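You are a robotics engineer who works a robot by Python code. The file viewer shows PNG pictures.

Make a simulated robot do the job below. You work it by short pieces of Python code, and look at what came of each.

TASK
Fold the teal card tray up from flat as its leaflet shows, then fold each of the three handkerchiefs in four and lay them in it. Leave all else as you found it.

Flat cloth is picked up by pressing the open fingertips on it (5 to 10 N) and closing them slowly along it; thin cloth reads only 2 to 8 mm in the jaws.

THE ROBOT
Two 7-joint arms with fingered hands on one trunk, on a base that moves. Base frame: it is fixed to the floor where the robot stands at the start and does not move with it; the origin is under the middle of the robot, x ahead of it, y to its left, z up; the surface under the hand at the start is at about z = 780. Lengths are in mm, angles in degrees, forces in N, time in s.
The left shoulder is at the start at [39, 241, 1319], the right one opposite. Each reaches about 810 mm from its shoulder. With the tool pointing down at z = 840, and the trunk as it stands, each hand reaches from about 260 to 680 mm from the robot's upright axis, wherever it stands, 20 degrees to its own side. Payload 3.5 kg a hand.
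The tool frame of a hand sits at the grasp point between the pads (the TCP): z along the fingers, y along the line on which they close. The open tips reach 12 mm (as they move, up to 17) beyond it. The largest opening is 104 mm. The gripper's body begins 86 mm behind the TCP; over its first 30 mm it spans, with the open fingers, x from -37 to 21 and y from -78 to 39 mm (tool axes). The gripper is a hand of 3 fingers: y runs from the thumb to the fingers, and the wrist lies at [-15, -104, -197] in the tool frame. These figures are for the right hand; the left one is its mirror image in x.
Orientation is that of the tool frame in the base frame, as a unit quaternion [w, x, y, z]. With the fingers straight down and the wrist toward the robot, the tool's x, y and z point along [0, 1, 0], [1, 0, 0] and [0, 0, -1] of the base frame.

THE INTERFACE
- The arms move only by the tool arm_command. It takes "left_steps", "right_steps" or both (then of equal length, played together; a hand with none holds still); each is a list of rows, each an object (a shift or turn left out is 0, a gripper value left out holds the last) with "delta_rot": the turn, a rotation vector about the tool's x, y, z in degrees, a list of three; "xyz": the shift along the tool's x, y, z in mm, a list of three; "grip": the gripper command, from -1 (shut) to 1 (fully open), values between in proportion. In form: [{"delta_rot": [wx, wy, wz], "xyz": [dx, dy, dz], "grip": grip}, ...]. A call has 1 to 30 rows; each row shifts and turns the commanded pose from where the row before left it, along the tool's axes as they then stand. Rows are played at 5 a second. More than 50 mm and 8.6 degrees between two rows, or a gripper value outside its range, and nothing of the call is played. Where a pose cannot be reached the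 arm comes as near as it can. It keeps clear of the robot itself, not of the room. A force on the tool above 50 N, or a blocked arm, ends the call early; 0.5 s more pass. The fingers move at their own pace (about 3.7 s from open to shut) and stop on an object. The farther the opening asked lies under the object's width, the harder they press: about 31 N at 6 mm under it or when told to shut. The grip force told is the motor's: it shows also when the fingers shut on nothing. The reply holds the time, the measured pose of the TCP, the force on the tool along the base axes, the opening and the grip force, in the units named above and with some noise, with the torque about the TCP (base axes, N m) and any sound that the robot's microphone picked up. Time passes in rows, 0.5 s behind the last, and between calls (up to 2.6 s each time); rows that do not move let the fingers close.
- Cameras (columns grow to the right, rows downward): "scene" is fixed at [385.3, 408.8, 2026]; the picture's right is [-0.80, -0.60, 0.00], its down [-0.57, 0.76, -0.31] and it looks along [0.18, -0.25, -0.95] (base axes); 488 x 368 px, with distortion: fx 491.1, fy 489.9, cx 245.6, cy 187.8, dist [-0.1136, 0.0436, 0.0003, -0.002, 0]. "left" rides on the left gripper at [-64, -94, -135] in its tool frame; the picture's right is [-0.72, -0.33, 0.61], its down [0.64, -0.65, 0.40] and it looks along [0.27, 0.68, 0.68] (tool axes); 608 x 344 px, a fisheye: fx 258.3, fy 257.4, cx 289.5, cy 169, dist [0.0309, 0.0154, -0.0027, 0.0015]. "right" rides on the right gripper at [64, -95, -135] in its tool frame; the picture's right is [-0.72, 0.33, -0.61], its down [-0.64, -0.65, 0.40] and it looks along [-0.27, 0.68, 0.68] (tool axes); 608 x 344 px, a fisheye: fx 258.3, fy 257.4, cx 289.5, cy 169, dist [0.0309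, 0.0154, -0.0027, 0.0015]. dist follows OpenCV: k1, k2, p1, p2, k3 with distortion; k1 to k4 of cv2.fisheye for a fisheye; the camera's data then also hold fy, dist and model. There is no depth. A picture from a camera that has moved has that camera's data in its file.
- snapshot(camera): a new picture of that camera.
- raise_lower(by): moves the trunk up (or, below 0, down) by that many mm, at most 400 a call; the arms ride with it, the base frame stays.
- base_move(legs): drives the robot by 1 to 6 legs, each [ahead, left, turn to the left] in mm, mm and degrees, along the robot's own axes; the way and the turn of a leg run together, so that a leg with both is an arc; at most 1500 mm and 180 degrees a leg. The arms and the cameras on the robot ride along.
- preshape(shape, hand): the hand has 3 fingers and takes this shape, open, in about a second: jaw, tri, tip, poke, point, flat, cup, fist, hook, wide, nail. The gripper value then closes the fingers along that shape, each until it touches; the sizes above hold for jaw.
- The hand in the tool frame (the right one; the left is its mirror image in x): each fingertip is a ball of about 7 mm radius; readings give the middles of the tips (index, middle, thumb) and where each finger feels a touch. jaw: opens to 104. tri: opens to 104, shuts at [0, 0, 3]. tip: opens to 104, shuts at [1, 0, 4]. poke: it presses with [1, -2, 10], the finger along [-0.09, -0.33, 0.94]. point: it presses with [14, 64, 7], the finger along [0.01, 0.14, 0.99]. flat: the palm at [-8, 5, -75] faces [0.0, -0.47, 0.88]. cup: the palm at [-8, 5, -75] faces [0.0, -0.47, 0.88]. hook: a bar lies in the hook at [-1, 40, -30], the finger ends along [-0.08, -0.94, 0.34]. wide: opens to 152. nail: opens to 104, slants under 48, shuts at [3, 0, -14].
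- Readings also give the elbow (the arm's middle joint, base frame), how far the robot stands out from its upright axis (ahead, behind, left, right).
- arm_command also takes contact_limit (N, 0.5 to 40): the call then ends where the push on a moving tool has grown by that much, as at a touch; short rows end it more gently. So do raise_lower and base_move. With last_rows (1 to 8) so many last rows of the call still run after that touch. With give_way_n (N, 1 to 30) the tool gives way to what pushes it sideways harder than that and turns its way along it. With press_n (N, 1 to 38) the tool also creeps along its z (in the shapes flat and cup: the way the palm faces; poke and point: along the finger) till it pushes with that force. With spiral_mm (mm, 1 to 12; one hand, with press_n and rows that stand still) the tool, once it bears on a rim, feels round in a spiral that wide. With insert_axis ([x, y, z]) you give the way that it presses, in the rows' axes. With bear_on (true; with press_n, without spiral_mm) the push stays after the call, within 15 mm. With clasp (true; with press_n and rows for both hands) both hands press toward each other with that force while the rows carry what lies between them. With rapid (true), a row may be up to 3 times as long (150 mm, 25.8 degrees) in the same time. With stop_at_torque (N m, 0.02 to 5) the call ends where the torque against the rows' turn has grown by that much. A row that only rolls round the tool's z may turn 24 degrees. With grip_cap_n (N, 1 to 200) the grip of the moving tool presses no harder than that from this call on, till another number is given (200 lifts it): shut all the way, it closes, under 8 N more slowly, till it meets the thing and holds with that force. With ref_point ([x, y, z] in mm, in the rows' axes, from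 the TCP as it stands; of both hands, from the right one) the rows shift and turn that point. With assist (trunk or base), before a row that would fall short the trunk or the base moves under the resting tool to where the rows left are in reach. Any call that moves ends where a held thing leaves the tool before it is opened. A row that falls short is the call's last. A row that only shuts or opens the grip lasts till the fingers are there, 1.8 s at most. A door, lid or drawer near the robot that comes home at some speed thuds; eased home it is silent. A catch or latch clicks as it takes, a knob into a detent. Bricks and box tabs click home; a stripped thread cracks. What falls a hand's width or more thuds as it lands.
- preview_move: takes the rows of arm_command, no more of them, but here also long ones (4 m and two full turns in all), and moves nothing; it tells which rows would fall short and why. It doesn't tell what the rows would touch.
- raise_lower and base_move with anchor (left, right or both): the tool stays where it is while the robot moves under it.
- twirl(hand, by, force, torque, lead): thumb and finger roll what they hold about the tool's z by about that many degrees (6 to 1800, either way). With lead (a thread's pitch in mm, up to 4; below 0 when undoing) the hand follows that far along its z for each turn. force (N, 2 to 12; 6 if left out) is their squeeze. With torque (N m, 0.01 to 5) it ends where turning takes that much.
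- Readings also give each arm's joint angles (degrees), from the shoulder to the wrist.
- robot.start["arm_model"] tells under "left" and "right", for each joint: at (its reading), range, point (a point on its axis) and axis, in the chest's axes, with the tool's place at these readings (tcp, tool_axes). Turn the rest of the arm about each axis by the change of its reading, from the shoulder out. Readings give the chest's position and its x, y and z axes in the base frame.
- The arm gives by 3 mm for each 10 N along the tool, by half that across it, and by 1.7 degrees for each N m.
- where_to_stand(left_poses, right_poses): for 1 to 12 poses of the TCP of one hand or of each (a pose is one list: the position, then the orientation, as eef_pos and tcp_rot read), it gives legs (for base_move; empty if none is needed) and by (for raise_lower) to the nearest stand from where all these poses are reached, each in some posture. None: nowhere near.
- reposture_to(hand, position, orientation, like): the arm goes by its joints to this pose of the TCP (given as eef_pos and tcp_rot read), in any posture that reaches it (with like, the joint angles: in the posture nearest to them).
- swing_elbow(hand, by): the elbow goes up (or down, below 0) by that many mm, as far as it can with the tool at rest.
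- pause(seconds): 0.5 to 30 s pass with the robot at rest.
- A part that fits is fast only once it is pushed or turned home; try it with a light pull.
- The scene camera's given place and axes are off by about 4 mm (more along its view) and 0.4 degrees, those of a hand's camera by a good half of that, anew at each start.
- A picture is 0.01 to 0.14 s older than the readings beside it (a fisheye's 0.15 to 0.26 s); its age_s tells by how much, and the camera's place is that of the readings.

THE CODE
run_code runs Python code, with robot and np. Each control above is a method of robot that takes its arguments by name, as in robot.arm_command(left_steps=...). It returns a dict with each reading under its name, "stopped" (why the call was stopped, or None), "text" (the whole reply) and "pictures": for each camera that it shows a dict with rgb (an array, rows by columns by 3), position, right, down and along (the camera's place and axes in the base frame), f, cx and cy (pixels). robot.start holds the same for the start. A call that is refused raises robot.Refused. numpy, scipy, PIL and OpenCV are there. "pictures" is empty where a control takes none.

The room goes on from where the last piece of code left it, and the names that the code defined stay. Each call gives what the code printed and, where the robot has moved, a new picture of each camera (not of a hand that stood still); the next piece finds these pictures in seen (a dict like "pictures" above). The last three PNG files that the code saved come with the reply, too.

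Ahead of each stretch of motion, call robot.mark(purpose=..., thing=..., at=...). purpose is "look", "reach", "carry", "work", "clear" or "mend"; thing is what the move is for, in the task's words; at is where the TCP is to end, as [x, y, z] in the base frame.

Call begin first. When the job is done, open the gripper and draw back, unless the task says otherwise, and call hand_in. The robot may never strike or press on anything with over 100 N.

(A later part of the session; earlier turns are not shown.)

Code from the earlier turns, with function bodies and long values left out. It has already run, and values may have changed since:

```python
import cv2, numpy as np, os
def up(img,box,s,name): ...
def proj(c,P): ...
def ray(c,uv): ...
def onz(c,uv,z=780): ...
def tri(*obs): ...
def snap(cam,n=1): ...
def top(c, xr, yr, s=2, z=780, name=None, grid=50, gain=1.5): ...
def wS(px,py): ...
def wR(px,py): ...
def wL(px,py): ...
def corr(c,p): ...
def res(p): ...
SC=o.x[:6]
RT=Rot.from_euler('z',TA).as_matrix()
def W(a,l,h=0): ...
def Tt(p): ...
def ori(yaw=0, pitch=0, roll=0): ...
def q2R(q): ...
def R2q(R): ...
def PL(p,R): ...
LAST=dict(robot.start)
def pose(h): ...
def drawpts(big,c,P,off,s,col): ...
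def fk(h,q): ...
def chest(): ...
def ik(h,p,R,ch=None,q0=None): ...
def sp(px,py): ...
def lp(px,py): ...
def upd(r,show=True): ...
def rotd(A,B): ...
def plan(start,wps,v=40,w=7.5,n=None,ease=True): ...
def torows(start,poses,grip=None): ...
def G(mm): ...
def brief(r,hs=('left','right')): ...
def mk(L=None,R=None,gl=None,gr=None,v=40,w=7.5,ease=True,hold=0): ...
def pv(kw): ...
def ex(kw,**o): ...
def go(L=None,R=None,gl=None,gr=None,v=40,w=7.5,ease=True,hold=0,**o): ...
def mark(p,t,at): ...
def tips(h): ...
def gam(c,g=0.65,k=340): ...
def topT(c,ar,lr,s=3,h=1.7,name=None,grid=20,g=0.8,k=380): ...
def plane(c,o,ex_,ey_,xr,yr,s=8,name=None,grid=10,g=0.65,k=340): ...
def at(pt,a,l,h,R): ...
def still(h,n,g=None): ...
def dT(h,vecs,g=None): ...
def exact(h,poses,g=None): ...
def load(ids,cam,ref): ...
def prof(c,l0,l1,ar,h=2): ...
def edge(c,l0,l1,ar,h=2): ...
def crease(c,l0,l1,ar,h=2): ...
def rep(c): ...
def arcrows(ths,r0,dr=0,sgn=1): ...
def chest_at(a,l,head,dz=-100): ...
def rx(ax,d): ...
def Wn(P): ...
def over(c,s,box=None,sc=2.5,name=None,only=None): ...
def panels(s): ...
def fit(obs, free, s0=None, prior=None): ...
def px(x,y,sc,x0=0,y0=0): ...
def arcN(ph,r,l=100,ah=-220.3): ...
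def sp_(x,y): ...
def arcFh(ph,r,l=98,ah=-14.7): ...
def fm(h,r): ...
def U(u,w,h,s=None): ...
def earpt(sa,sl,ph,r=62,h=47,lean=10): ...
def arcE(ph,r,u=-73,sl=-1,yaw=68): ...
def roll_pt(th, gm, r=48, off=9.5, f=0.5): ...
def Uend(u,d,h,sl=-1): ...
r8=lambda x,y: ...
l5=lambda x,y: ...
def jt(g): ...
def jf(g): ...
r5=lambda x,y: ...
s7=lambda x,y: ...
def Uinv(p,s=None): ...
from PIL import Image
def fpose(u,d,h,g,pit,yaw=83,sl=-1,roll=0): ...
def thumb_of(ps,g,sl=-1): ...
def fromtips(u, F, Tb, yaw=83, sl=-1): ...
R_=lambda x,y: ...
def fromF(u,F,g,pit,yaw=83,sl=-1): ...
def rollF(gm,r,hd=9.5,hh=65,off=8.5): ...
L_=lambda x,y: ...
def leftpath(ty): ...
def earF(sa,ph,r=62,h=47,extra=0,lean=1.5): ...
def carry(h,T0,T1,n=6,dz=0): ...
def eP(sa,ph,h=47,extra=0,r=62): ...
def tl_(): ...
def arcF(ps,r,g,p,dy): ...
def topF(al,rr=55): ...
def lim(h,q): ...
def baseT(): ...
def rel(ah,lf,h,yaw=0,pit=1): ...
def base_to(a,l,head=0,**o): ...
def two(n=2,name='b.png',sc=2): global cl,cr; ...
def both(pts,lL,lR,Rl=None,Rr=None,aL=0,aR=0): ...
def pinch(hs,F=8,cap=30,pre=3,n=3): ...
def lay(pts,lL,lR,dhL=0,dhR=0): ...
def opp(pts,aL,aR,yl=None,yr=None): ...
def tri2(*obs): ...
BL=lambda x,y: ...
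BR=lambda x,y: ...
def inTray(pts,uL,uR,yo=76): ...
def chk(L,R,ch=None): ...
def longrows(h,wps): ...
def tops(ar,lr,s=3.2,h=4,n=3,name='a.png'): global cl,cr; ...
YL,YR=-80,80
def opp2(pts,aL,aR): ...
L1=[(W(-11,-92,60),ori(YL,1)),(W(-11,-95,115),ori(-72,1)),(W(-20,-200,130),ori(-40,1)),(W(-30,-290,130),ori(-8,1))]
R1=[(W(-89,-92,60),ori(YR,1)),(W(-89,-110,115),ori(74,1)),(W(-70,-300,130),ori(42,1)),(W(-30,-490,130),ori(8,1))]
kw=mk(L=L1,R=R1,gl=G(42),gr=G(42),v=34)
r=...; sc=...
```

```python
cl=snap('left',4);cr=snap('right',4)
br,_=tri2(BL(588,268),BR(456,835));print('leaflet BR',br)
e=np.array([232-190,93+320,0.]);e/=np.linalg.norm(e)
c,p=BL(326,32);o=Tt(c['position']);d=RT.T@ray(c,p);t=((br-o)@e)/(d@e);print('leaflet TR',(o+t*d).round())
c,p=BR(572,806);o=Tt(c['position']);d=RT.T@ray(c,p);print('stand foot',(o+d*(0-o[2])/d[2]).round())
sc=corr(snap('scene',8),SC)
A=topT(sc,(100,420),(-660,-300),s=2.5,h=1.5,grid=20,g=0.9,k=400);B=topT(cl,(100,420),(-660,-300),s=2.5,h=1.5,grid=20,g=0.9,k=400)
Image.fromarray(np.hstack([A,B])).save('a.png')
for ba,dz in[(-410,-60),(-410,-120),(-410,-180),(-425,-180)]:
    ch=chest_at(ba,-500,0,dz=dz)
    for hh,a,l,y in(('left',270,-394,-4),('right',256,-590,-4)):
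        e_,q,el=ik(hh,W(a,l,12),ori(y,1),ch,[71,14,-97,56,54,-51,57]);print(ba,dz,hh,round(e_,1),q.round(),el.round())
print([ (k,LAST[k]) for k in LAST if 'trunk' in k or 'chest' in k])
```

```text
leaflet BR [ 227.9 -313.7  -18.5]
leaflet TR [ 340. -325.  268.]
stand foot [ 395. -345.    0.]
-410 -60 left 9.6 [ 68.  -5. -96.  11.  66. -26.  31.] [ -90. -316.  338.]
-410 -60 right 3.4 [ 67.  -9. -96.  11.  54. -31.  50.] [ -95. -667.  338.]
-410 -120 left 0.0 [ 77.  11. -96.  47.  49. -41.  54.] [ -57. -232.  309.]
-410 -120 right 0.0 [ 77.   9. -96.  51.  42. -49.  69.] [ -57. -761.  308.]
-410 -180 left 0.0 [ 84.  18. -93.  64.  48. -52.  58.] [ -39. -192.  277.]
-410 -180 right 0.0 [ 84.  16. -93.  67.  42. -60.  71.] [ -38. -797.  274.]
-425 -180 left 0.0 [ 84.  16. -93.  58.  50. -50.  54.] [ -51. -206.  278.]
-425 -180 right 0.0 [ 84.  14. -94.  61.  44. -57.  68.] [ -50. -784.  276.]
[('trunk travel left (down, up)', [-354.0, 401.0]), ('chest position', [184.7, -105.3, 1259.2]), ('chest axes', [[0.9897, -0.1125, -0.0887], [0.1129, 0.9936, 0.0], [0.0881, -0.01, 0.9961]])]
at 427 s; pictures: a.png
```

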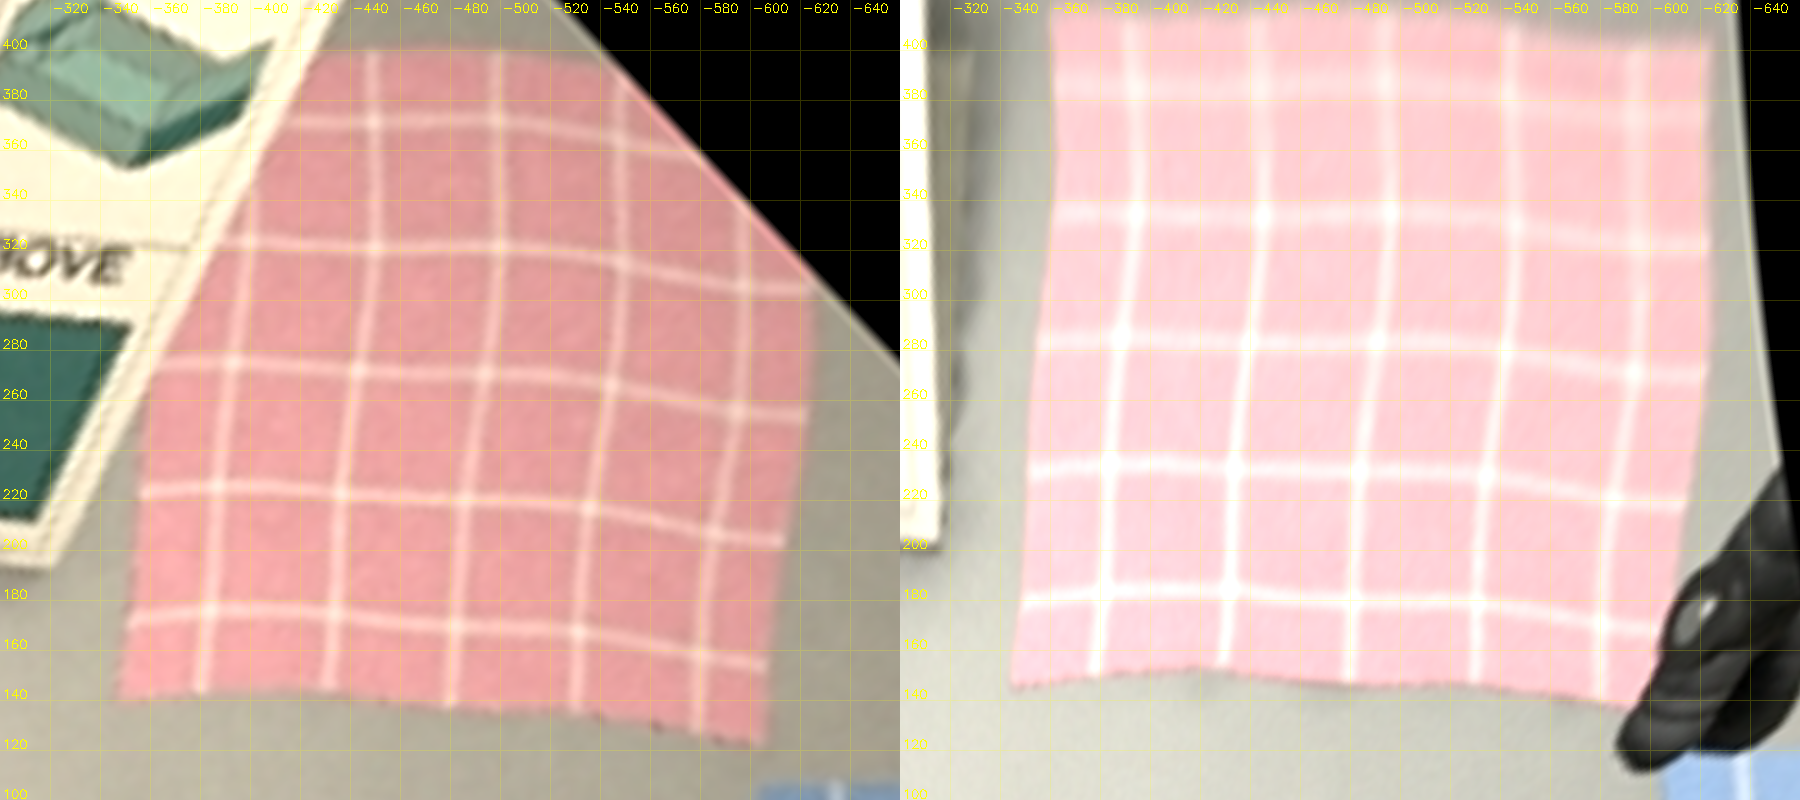

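```python
mark('reach','pink handkerchief',W(268,-396,55))
r=base_to(-415,-494,0)
r=upd(robot.raise_lower(by=-60),False);brief(r)
kw=mk(L=[(W(140,-415,72),ori(-6,2)),(W(268,-396,55),ori(-4,1))],R=[(W(130,-625,72),ori(2,2)),(W(252,-596,55),ori(-4,1))],gl=G(40),gr=G(40),v=36)
r=pv(kw)
if 'every row is in reach' in r['text']:
    r=ex(kw)
    tops((150,360),(-650,-330),2.8,h=1.5)
```

```text
t 428.7 stopped: None
  left T [  -1.  -468.5  129.9] F(T) [-0.3 -0.4  0.2] gap 40.0 gf 0.2 elb [-125. -158.  317.] q [60, 25, -86, 118, 19, -89, 81]
  right T [  -1.1 -668.6  129.4] F(T) [ 0.5  0.8 -0.7] gap 39.8 gf 0.1 elb [-216. -956.  330.] q [49, 51, -72, 128, 22, -76, 68]
base [-416.7 -499.    -0.5] [480.0, 240.0, 400.0, 520.0]
t 430.0 stopped: None
  left T [  -1.1 -468.5   70.7] F(T) [-0.1 -0.2  0. ] gap 40.0 gf 0.1 elb [-202. -198.  157.] q [34, 16, -57, 121, 1, -97, 52]
  right T [  -1.1 -669.    70.4] F(T) [0.2 1.  0.7] gap 39.8 gf 0.0 elb [-255. -927.  199.] q [27, 42, -45, 132, 16, -84, 50]
preview 9 rows: every row is in reach
left fingertips at the last pose, as now bent (base frame): [[881.0, -264.0, 832.0], [884.0, -247.0, 832.0], [827.0, -248.0, 832.0]]
right fingertips at the last pose, as now bent (base frame): [[845.0, -449.0, 831.0], [842.0, -465.0, 831.0], [788.0, -444.0, 831.0]]
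t 432.3 stopped: None
  left T [ 267.9 -395.7   55.8] F(T) [-0.3 -0.3  0.3] gap 39.5 gf 0.2 elb [ -91. -252.  254.] q [61, 5, -43, 52, 18, -60, 29]
  right T [ 252.1 -595.5   54.2] F(T) [-0.9  1.1  0.4] gap 39.4 gf 0.1 elb [-100. -742.  247.] q [60, 4, -46, 56, 12, -65, 41]
   > left joints allow a turn about the tool's z of: [40.0, -40.0]
   > right joints allow a turn about the tool's z of: [40.0, -60.0]
at 432 s; pictures: scene, right, left, a.png
```

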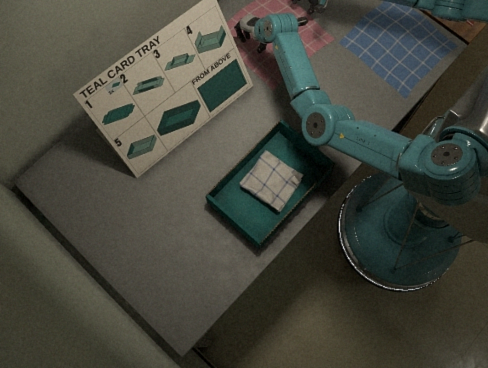

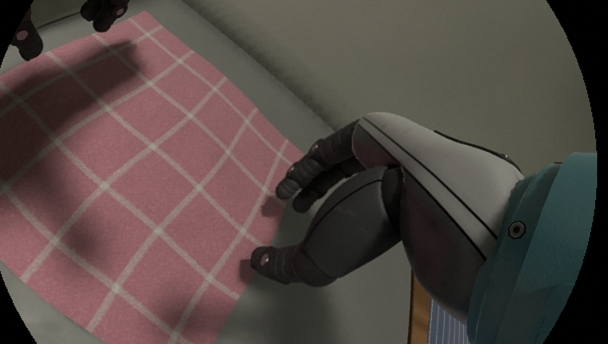

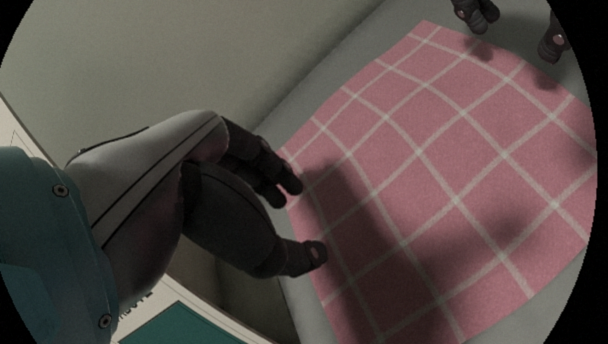

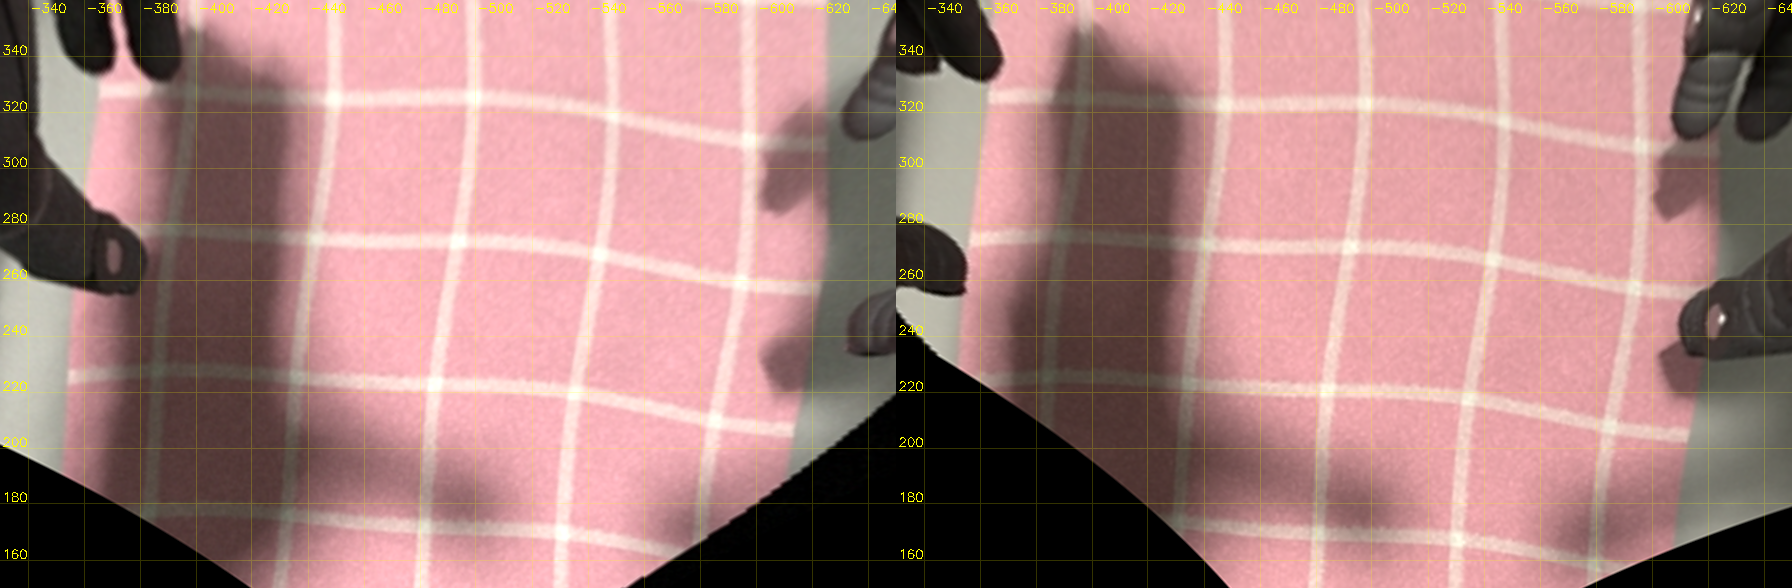

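```python
mark('reach','pink handkerchief',W(276,-393,16))
r=go(L=[(W(276,-393,36),ori(-4,1)),(W(276,-393,16),ori(-4,1))],R=[(W(258,-592,36),ori(-6,1)),(W(258,-592,16),ori(-6,1))],gl=G(40),gr=G(40),v=20)
assert not r['stopped']
r=pinch(['left','right'],F=7)
assert not r['stopped']
mark('work','pink handkerchief',W(170,-396,160))
r=go(L=[(W(268,-394,50),ori(-4,1)),(W(225,-396,90),ori(-3,2)),(W(170,-396,100),ori(-2,3))],R=[(W(253,-591,50),ori(-4,1)),(W(218,-592,90),ori(0,2)),(W(170,-593,100),ori(2,3))],v=24)
assert not r['stopped']
r=upd(robot.raise_lower(by=60),False);brief(r)
two(1)
```

```text
t 434.1 stopped: None
  left T [ 275.9 -392.7   16.1] F(T) [-0.  -0.6  0.7] gap 39.5 gf 0.0 elb [ -89. -270.  257.] q [62, 2, -43, 40, 18, -50, 27]
  right T [ 257.7 -592.    15.6] F(T) [-1.5  1.1  1. ] gap 39.4 gf 0.0 elb [ -99. -719.  249.] q [60, 0, -46, 44, 9, -58, 44]
   > left joints allow a turn about the tool's z of: [20.0, -30.0]
   > right joints allow a turn about the tool's z of: [20.0, -40.0]
t 438.6 stopped: None
  left T [ 276.4 -394.3   11.2] F(T) [-2.   0.2  8.7] gap 0.0 gf 30.7 elb [ -88. -275.  259.] q [62, 1, -43, 37, 18, -48, 27]
  right T [ 257.9 -590.5   11.1] F(T) [-0.7  1.9  5.3] gap 0.0 gf 29.9 elb [ -99. -715.  250.] q [60, -1, -46, 42, 9, -56, 44]
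   > left_mean force: [-1.36, -0.39, 5.83]
   > right_mean force: [-1.56, 1.7, 5.86]
   > right_touch: [-, -, [1.3, -9.7, 10.6]]
   > left joints allow a turn about the tool's z of: [20.0, -20.0]
   > right joints allow a turn about the tool's z of: [20.0, -40.0]
left [[-7.5, 1.0, 4.0], [10.1, -1.7, 3.3], [1.2, 0.4, 2.3]]
right [[6.4, -0.2, 2.8], [-12.5, -0.2, 2.9], [-1.2, -6.9, 2.2]]
t 440.8 stopped: None
  left T [ 169.7 -394.4   96.2] F(T) [ 0.4 -0.3  0. ] gap 0.0 gf 3.4 elb [-139. -195.  204.] q [48, 16, -43, 94, 13, -83, 41]
  right T [ 170.2 -594.    96. ] F(T) [-0.2  1.6 -0.2] gap 0.0 gf 30.0 elb [-138. -798.  209.] q [50, 15, -45, 92, 13, -82, 42]
   > left joints allow a turn about the tool's z of: [110.0, -100.0]
   > right joints allow a turn about the tool's z of: [100.0, -110.0]
t 442.1 stopped: None
  left T [ 170.8 -395.   155.3] F(T) [-0.2 -0.9  0.5] gap 0.0 gf 2.5 elb [-167. -243.  247.] q [40, 6, -30, 89, 4, -82, 28]
  right T [ 171.2 -593.8  154.8] F(T) [-0.7  1.8 -0.1] gap 0.0 gf 30.3 elb [-168. -750.  249.] q [42, 4, -31, 87, 3, -81, 29]
at 442 s; pictures: scene, right, left, b.png
```

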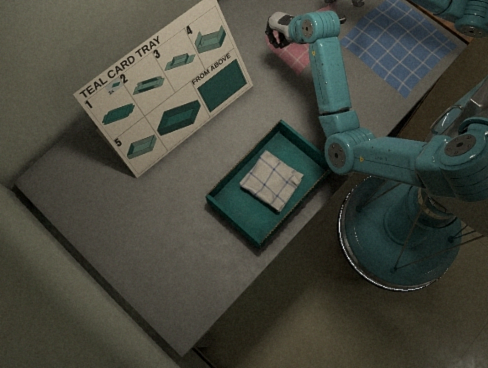

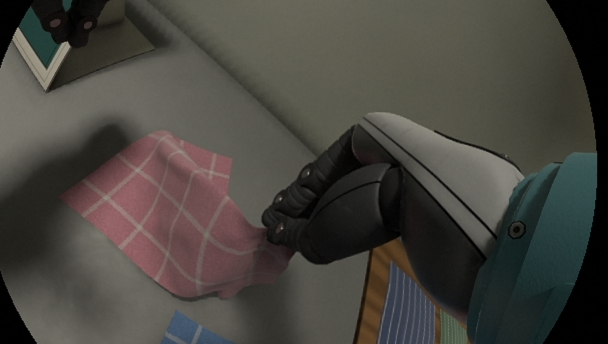

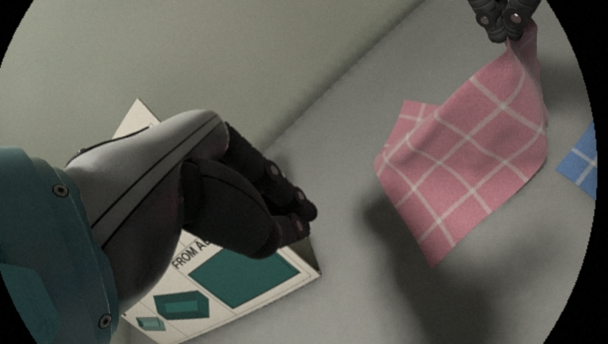

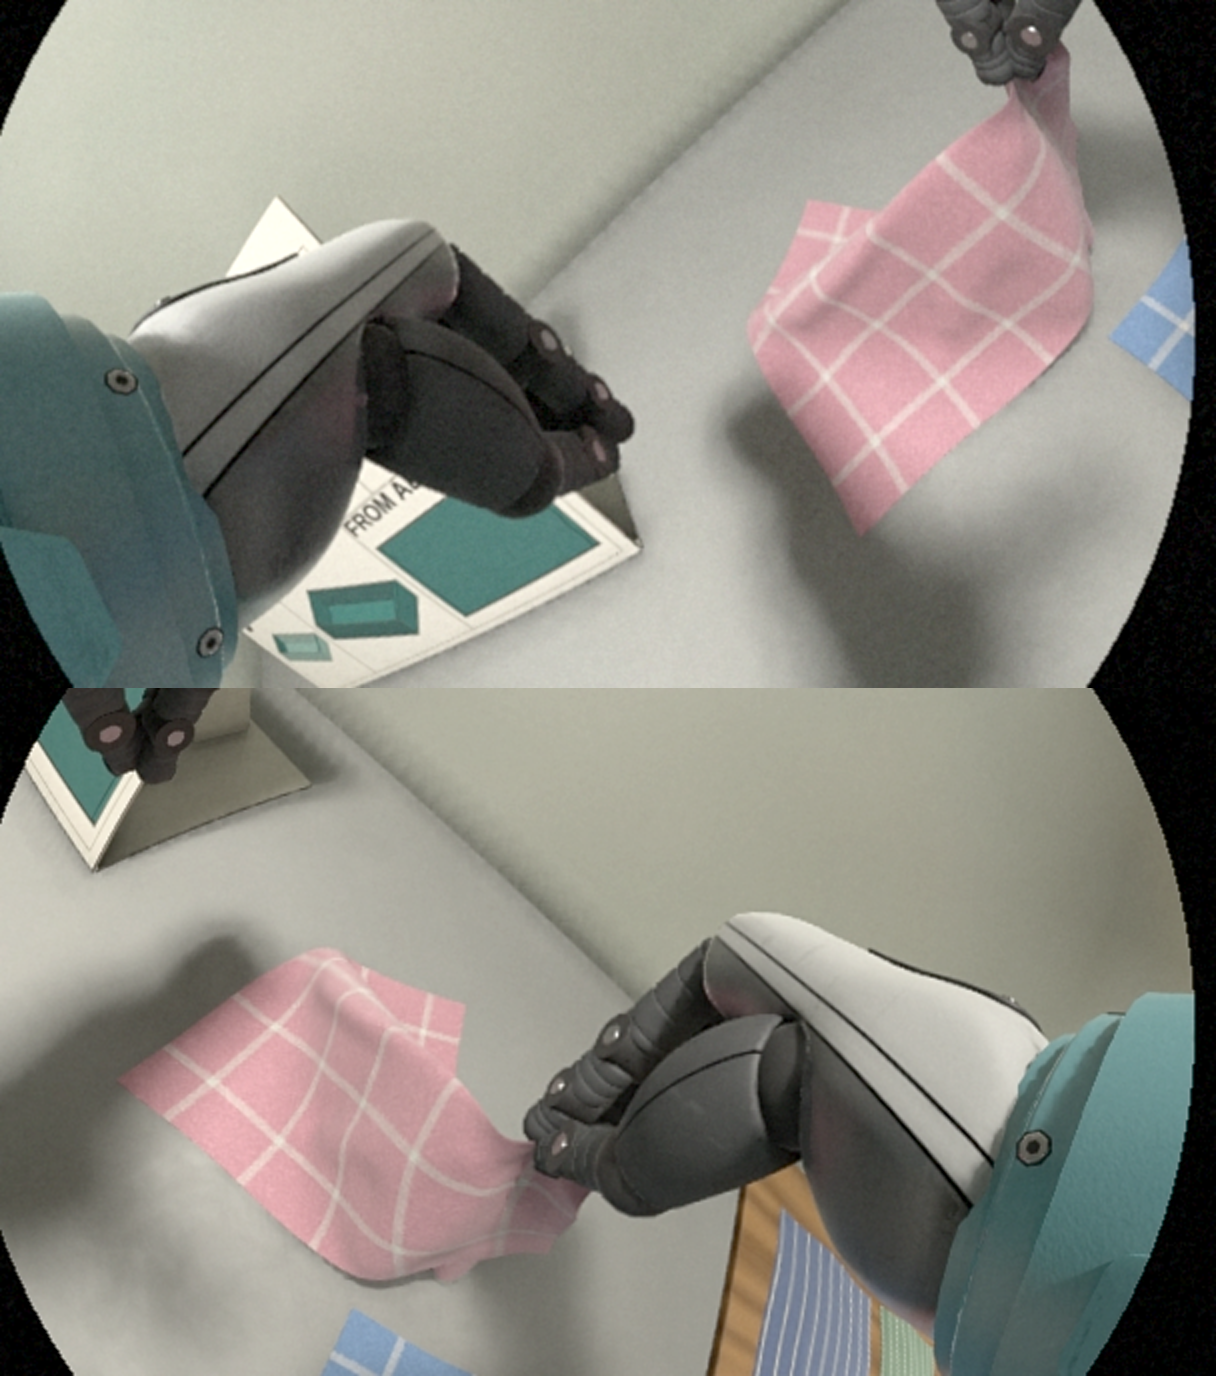

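```python
two(3)
for n,a,b in[('nl corner',(862,536),(120,1079)),('fl corner',(808,201),(464,1004)),('ridge L end',(749,325),(327,950)),('m1',(768,318),(335,968)),('m2',(818,275),(388,1020)),('m3',(872,232),(455,1080)),('n1',(828,380),(276,1028)),('n2',(876,442),(212,1082)),('n1b',(877,325),(325,1062))]:
    print(n,tri2(BL(*a),BR(*b)))
print(LAST['right_fingertips'],LAST['left_fingertips'])
```

```text
nl corner (array([ 123.1, -434.7,    1. ]), [1.6, 1.6])
fl corner (array([ 322.5, -554. ,    3.1]), [2.1, 2.1])
ridge L end (array([ 273.6, -459.6,    6.2]), [2.4, 2.4])
m1 (array([ 268.7, -472.1,    4.5]), [2.4, 2.4])
m2 (array([ 282.3, -520.4,  -17.4]), [2.8, 2.8])
m3 (array([ 328.5, -596.6,  -88.1]), [1.6, 1.6])
n1 (array([ 210.6, -473.9,   -3.1]), [1.3, 1.3])
n2 (array([ 158.3, -471.2,    1.9]), [2.3, 2.3])
n1b (array([ 199.9, -512.4,   28. ]), [1.0, 1.0])
[[6.2, 0.2, 3.0], [-12.5, -0.2, 2.9], [-2.0, -6.2, 1.8]] [[-7.4, 0.8, 4.4], [11.5, 2.9, 4.0], [3.0, -5.6, 1.2]]
at 443 s; pictures: b.png
```

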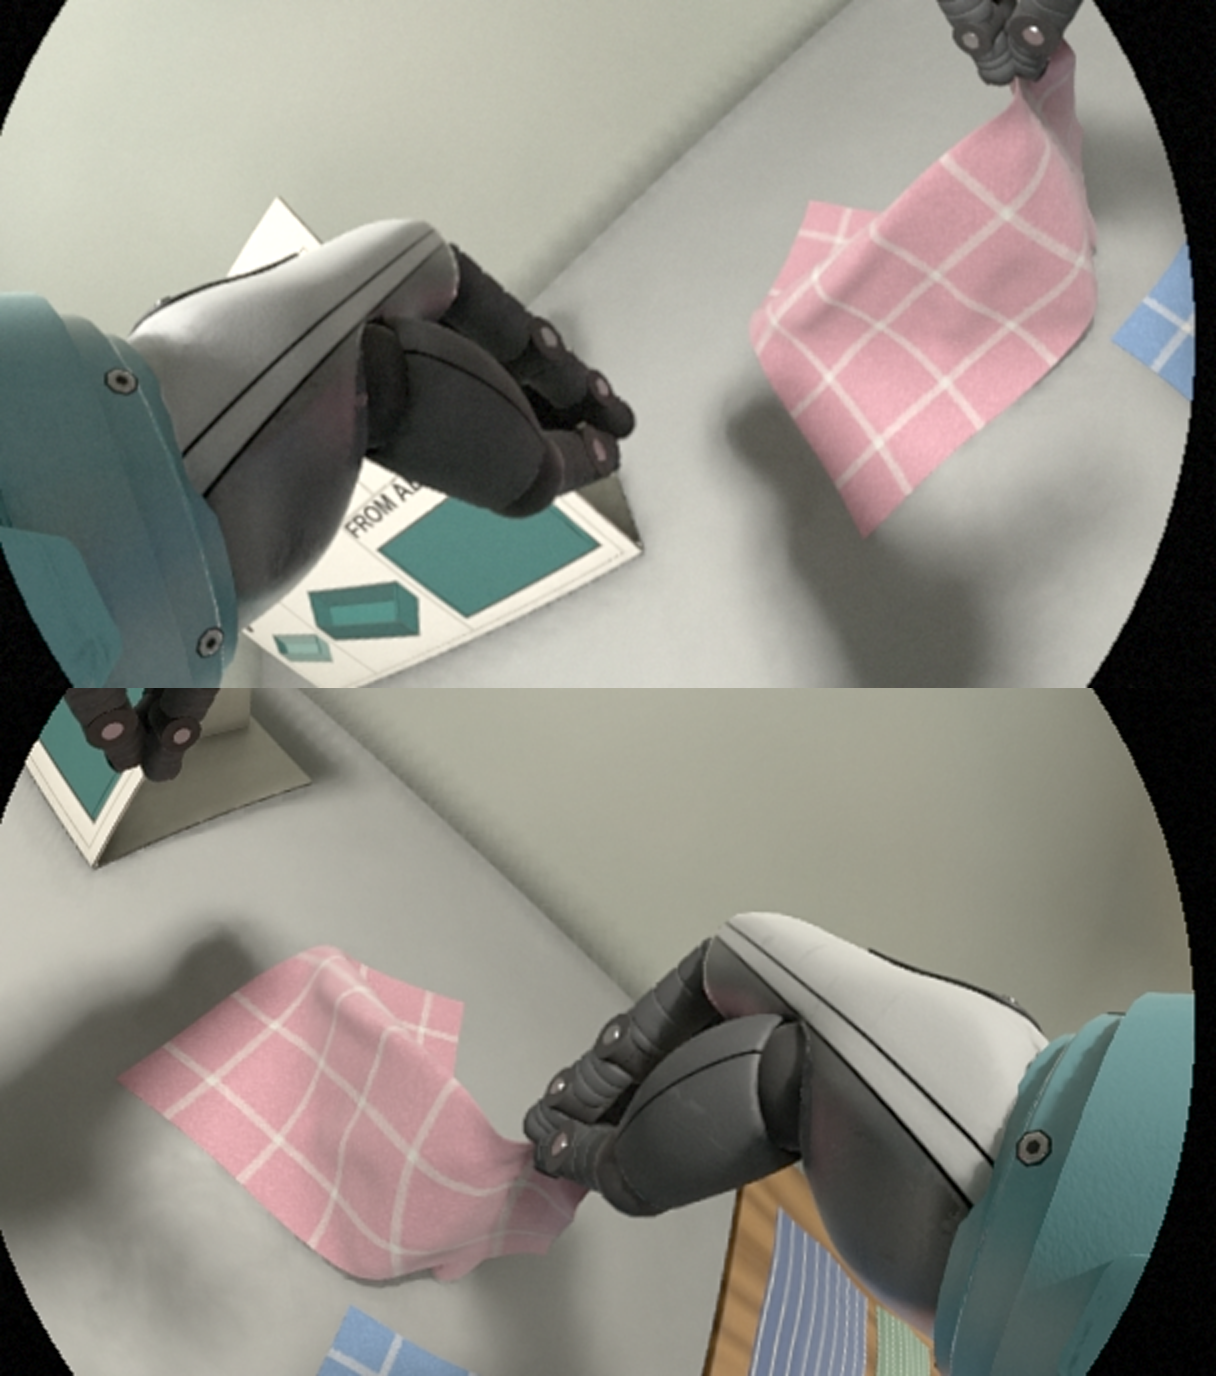

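```python
mark('mend','pink handkerchief',W(215,-682,22))
kw=mk(L=[(W(190,-430,140),ori(-6,2)),(W(215,-470,120),ori(-8,1))],R=[(W(192,-632,118),ori(-2,2)),(W(208,-668,62),ori(-6,1)),(W(215,-682,24),ori(-8,1))],gl=G(52),v=20)
r=pv(kw)
if 'every row is in reach' in r['text']:
    r=ex(kw)
    r=upd(robot.raise_lower(by=-60,anchor='right'),False);brief(r)
    two(2)
    tops((80,400),(-740,-420),2.8,h=5)
```

```text
preview 10 rows: every row is in reach
left fingertips at the last pose, as now bent (base frame): [[793.0, -330.0, 897.0], [799.0, -311.0, 897.0], [789.0, -318.0, 900.0]]
right fingertips at the last pose, as now bent (base frame): [[771.0, -526.0, 802.0], [767.0, -545.0, 803.0], [764.0, -533.0, 803.0]]
t 445.6 stopped: None
  left T [ 214.6 -470.4  120.6] F(T) [-0.1  0.2  0.2] gap 52.0 gf 0.2 elb [-125. -289.  292.] q [53, -2, -39, 60, 9, -67, 30]
  right T [ 214.3 -682.6   25.6] F(T) [-1.   1.2  0.6] gap 0.0 gf 30.1 elb [-157. -771.  261.] q [45, 9, -34, 56, 5, -55, 36]
   > left joints allow a turn about the tool's z of: [60.0, -50.0]
   > right joints allow a turn about the tool's z of: [40.0, -50.0]
t 447.2 stopped: None
  left T [ 214.6 -470.    61.6] F(T) [-0.1 -0.5  0.3] gap 52.0 gf 0.1 elb [-133. -311.  207.] q [48, -7, -26, 67, -1, -71, 21]
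  right T [ 214.6 -683.2   25.9] F(T) [-0.9  1.  -0.7] gap 0.0 gf 30.0 elb [-149. -794.  196.] q [46, 13, -33, 74, 8, -69, 36]
at 447 s; pictures: scene, right, left, b.png, a.png
```

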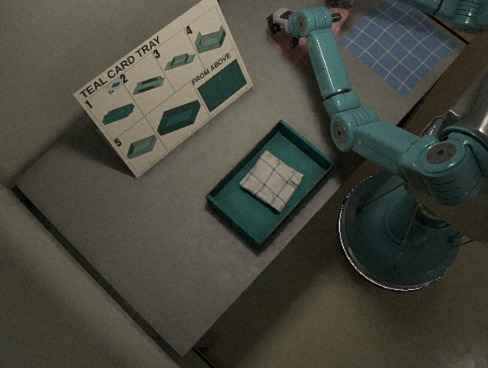

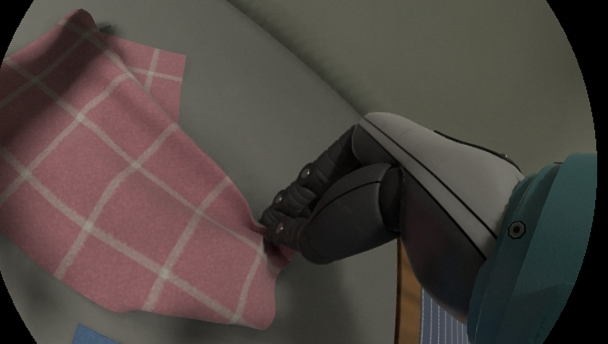

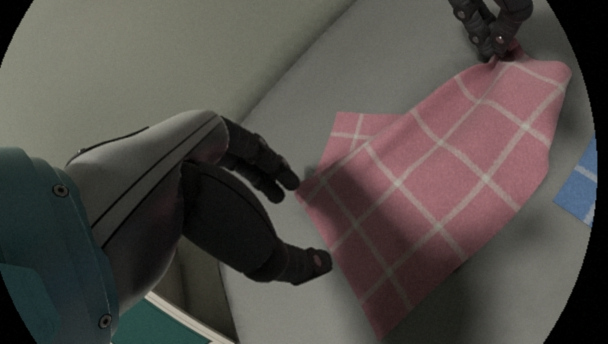

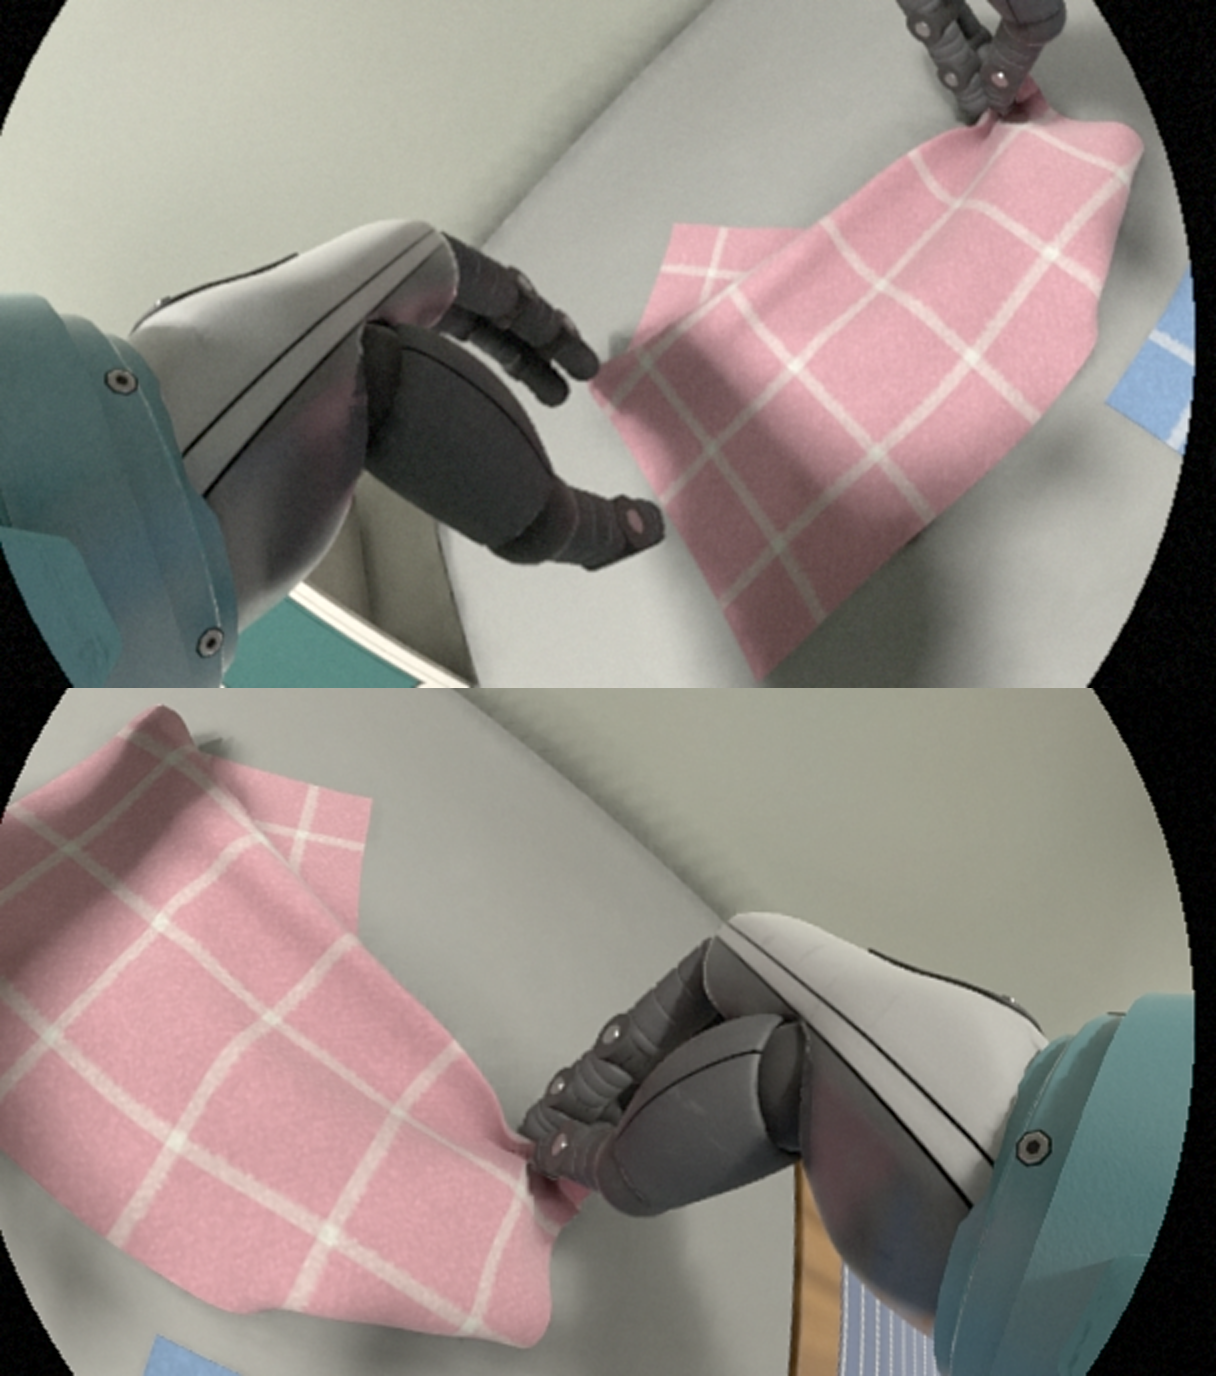

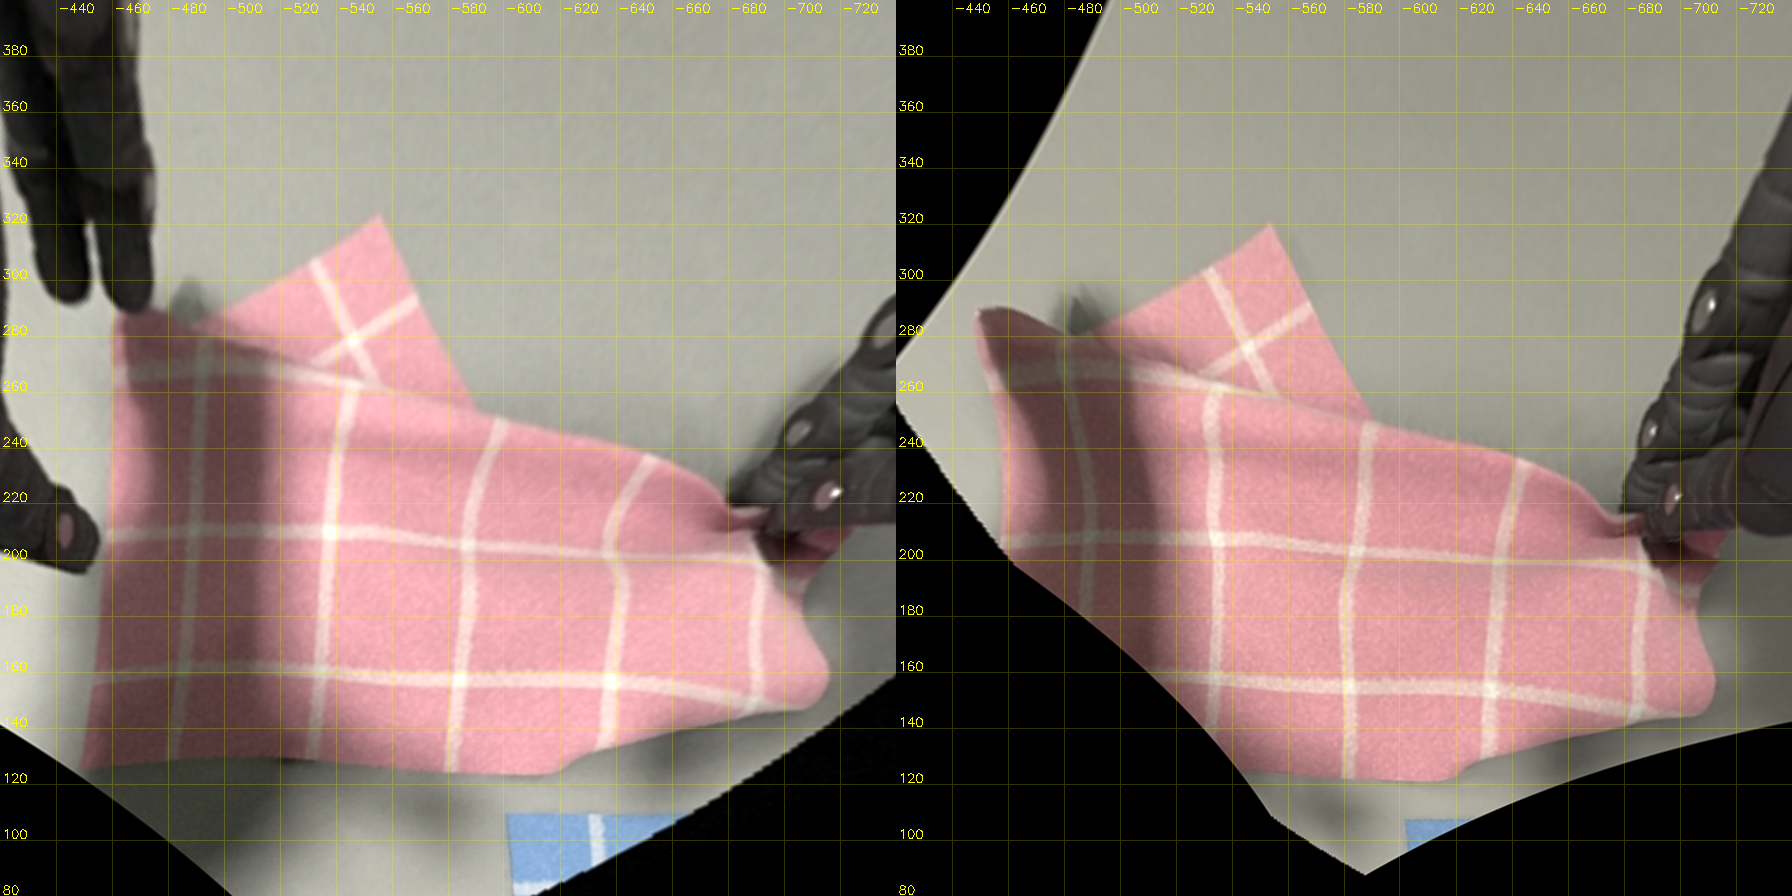

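```python
cl=snap('left',6);cr=snap('right',6)
for n,a,b in[('mid L',(648,362),(175,757)),('apex L',(590,378),(160,706)),('mid2',(735,290),(255,835)),('r3',(826,219),(352,936)),('r4',(913,151),(455,1046)),('n1_5',(1015,128),(527,1180)),('n1_4',(958,204),(400,1110)),('n1_1',(712,448),(70,848))]:
    print(n,tri2(BL(*a),BR(*b)))
print(Tt(pose('right')[0]).round(1))
A=cv2.resize(gam(cl,0.7,380)[10:120,440:590],None,fx=6,fy=6,interpolation=cv2.INTER_CUBIC)
B=cv2.resize(gam(cr,0.7,380)[180:290,190:340],None,fx=6,fy=6,interpolation=cv2.INTER_CUBIC)
Image.fromarray(np.hstack([A,B])).save('b.png')
sc=corr(snap('scene',8),SC);topT(sc,(80,400),(-740,-400),s=2.6,h=5,name='a.png',grid=20,g=0.8,k=400)
```

```text
mid L (array([ 252.7, -495.5,   23.5]), [0.3, 0.3])
apex L (array([ 267.7, -470.7,   26.2]), [1.2, 1.2])
mid2 (array([ 242.8, -543.4,   26.6]), [0.2, 0.2])
r3 (array([ 233.9, -591.3,   24.7]), [0.2, 0.2])
r4 (array([ 221.8, -638.8,   24.9]), [0.9, 0.9])
n1_5 (array([ 201.1, -687.9,    5.7]), [0.2, 0.2])
n1_4 (array([ 199.3, -635. ,    8.7]), [0.3, 0.3])
n1_1 (array([ 208.9, -489.9,    6.4]), [1.0, 1.0])
[ 214.6 -683.2   25.9]
at 447 s; pictures: b.png, a.png
```

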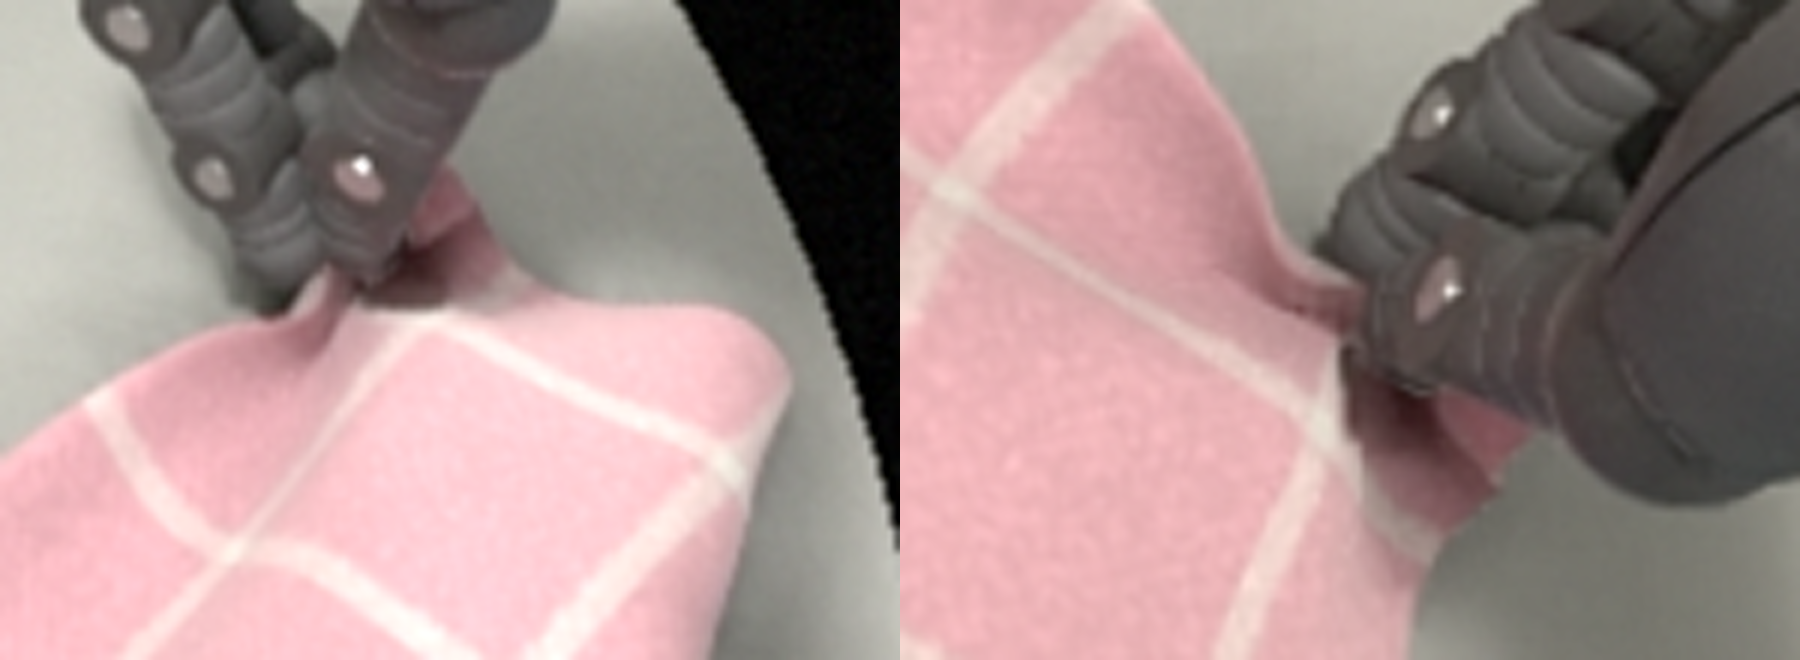

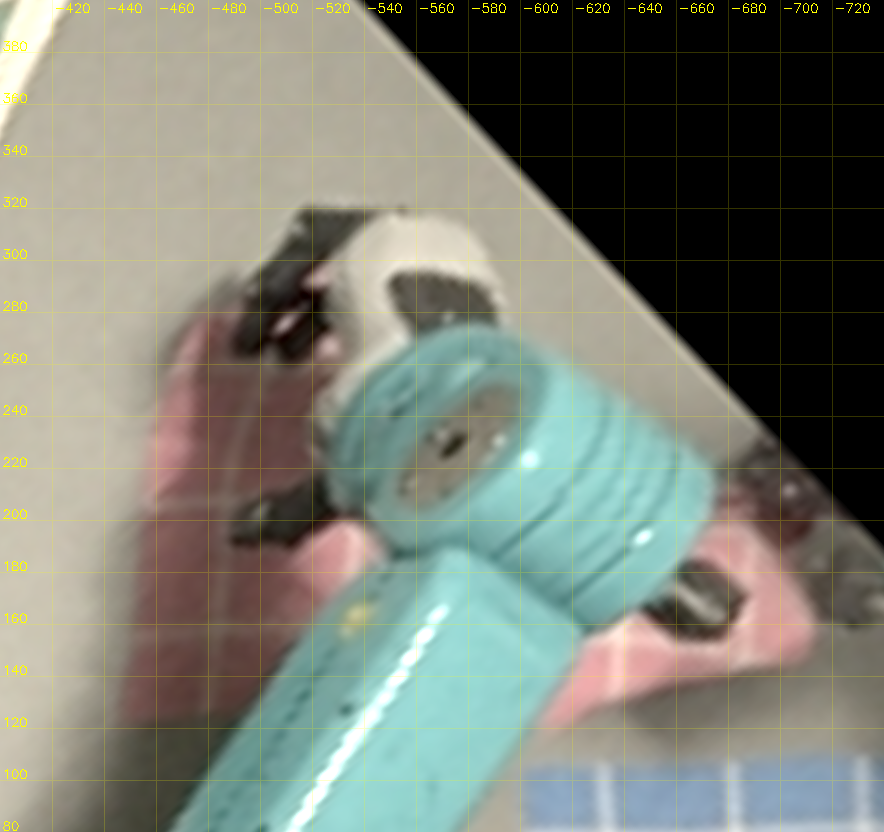

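```python
def held(h):
    f=np.array(LAST[h+'_fingertips']);return round(float(f[:2,1].mean()-f[2,1]),1),LAST[h+'_grip_force']
mark('mend','pink handkerchief',W(163,-486,16))
r=go(L=[(W(168,-484,40),ori(4,0)),(W(163,-486,16),ori(6,0))],gl=G(52),v=20)
assert not r['stopped']
r=pinch(['left'],F=8);print(held('left'))
mark('mend','pink handkerchief',W(130,-400,150))
r=go(L=[(W(163,-484,45),ori(6,1))],R=[(W(214,-682,52),ori(-4,1))],v=16);print(held('left'),held('right'))
two(1)
```

```text
t 448.5 stopped: None
  left T [ 163.  -486.9   14.7] F(T) [ 0.2 -0.4  0.5] gap 52.0 gf 0.0 elb [-148. -294.  190.] q [45, -2, -46, 71, -4, -76, 53]
   > left joints allow a turn about the tool's z of: [100.0, -50.0]
t 452.7 stopped: None
  left T [ 163.8 -487.3   12.4] F(T) [ 0.1 -0.5  6.5] gap 0.0 gf 29.9 elb [-148. -294.  190.] q [45, -2, -46, 71, -5, -76, 53]
   > left_mean force: [-1.29, -0.16, 7.38]
   > left_touch: [-, -, [-5.2, -13.2, 13.2]]
   > right_mean force: [-0.27, 0.4, -0.62]
   > left joints allow a turn about the tool's z of: [90.0, -40.0]
left [[-6.9, 4.5, 6.1], [11.5, -3.1, 4.2], [-1.3, -8.2, 3.5]]
(8.9, 29.9)
t 454.0 stopped: None
  left T [ 162.2 -482.6   40.7] F(T) [ 0.1 -0.4 -0.6] gap 0.0 gf 30.4 elb [-138. -280.  197.] q [48, 0, -49, 76, 0, -81, 54]
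  right T [ 214.3 -681.5   52.1] F(T) [-0.4  2.  -0.6] gap 0.0 gf 30.2 elb [-146. -803.  202.] q [47, 15, -33, 77, 12, -72, 32]
   > left joints allow a turn about the tool's z of: [100.0, -50.0]
   > right joints allow a turn about the tool's z of: [80.0, -80.0]
(8.9, 30.4) (6.2, 30.2)
at 454 s; pictures: scene, right, left, b.png
```

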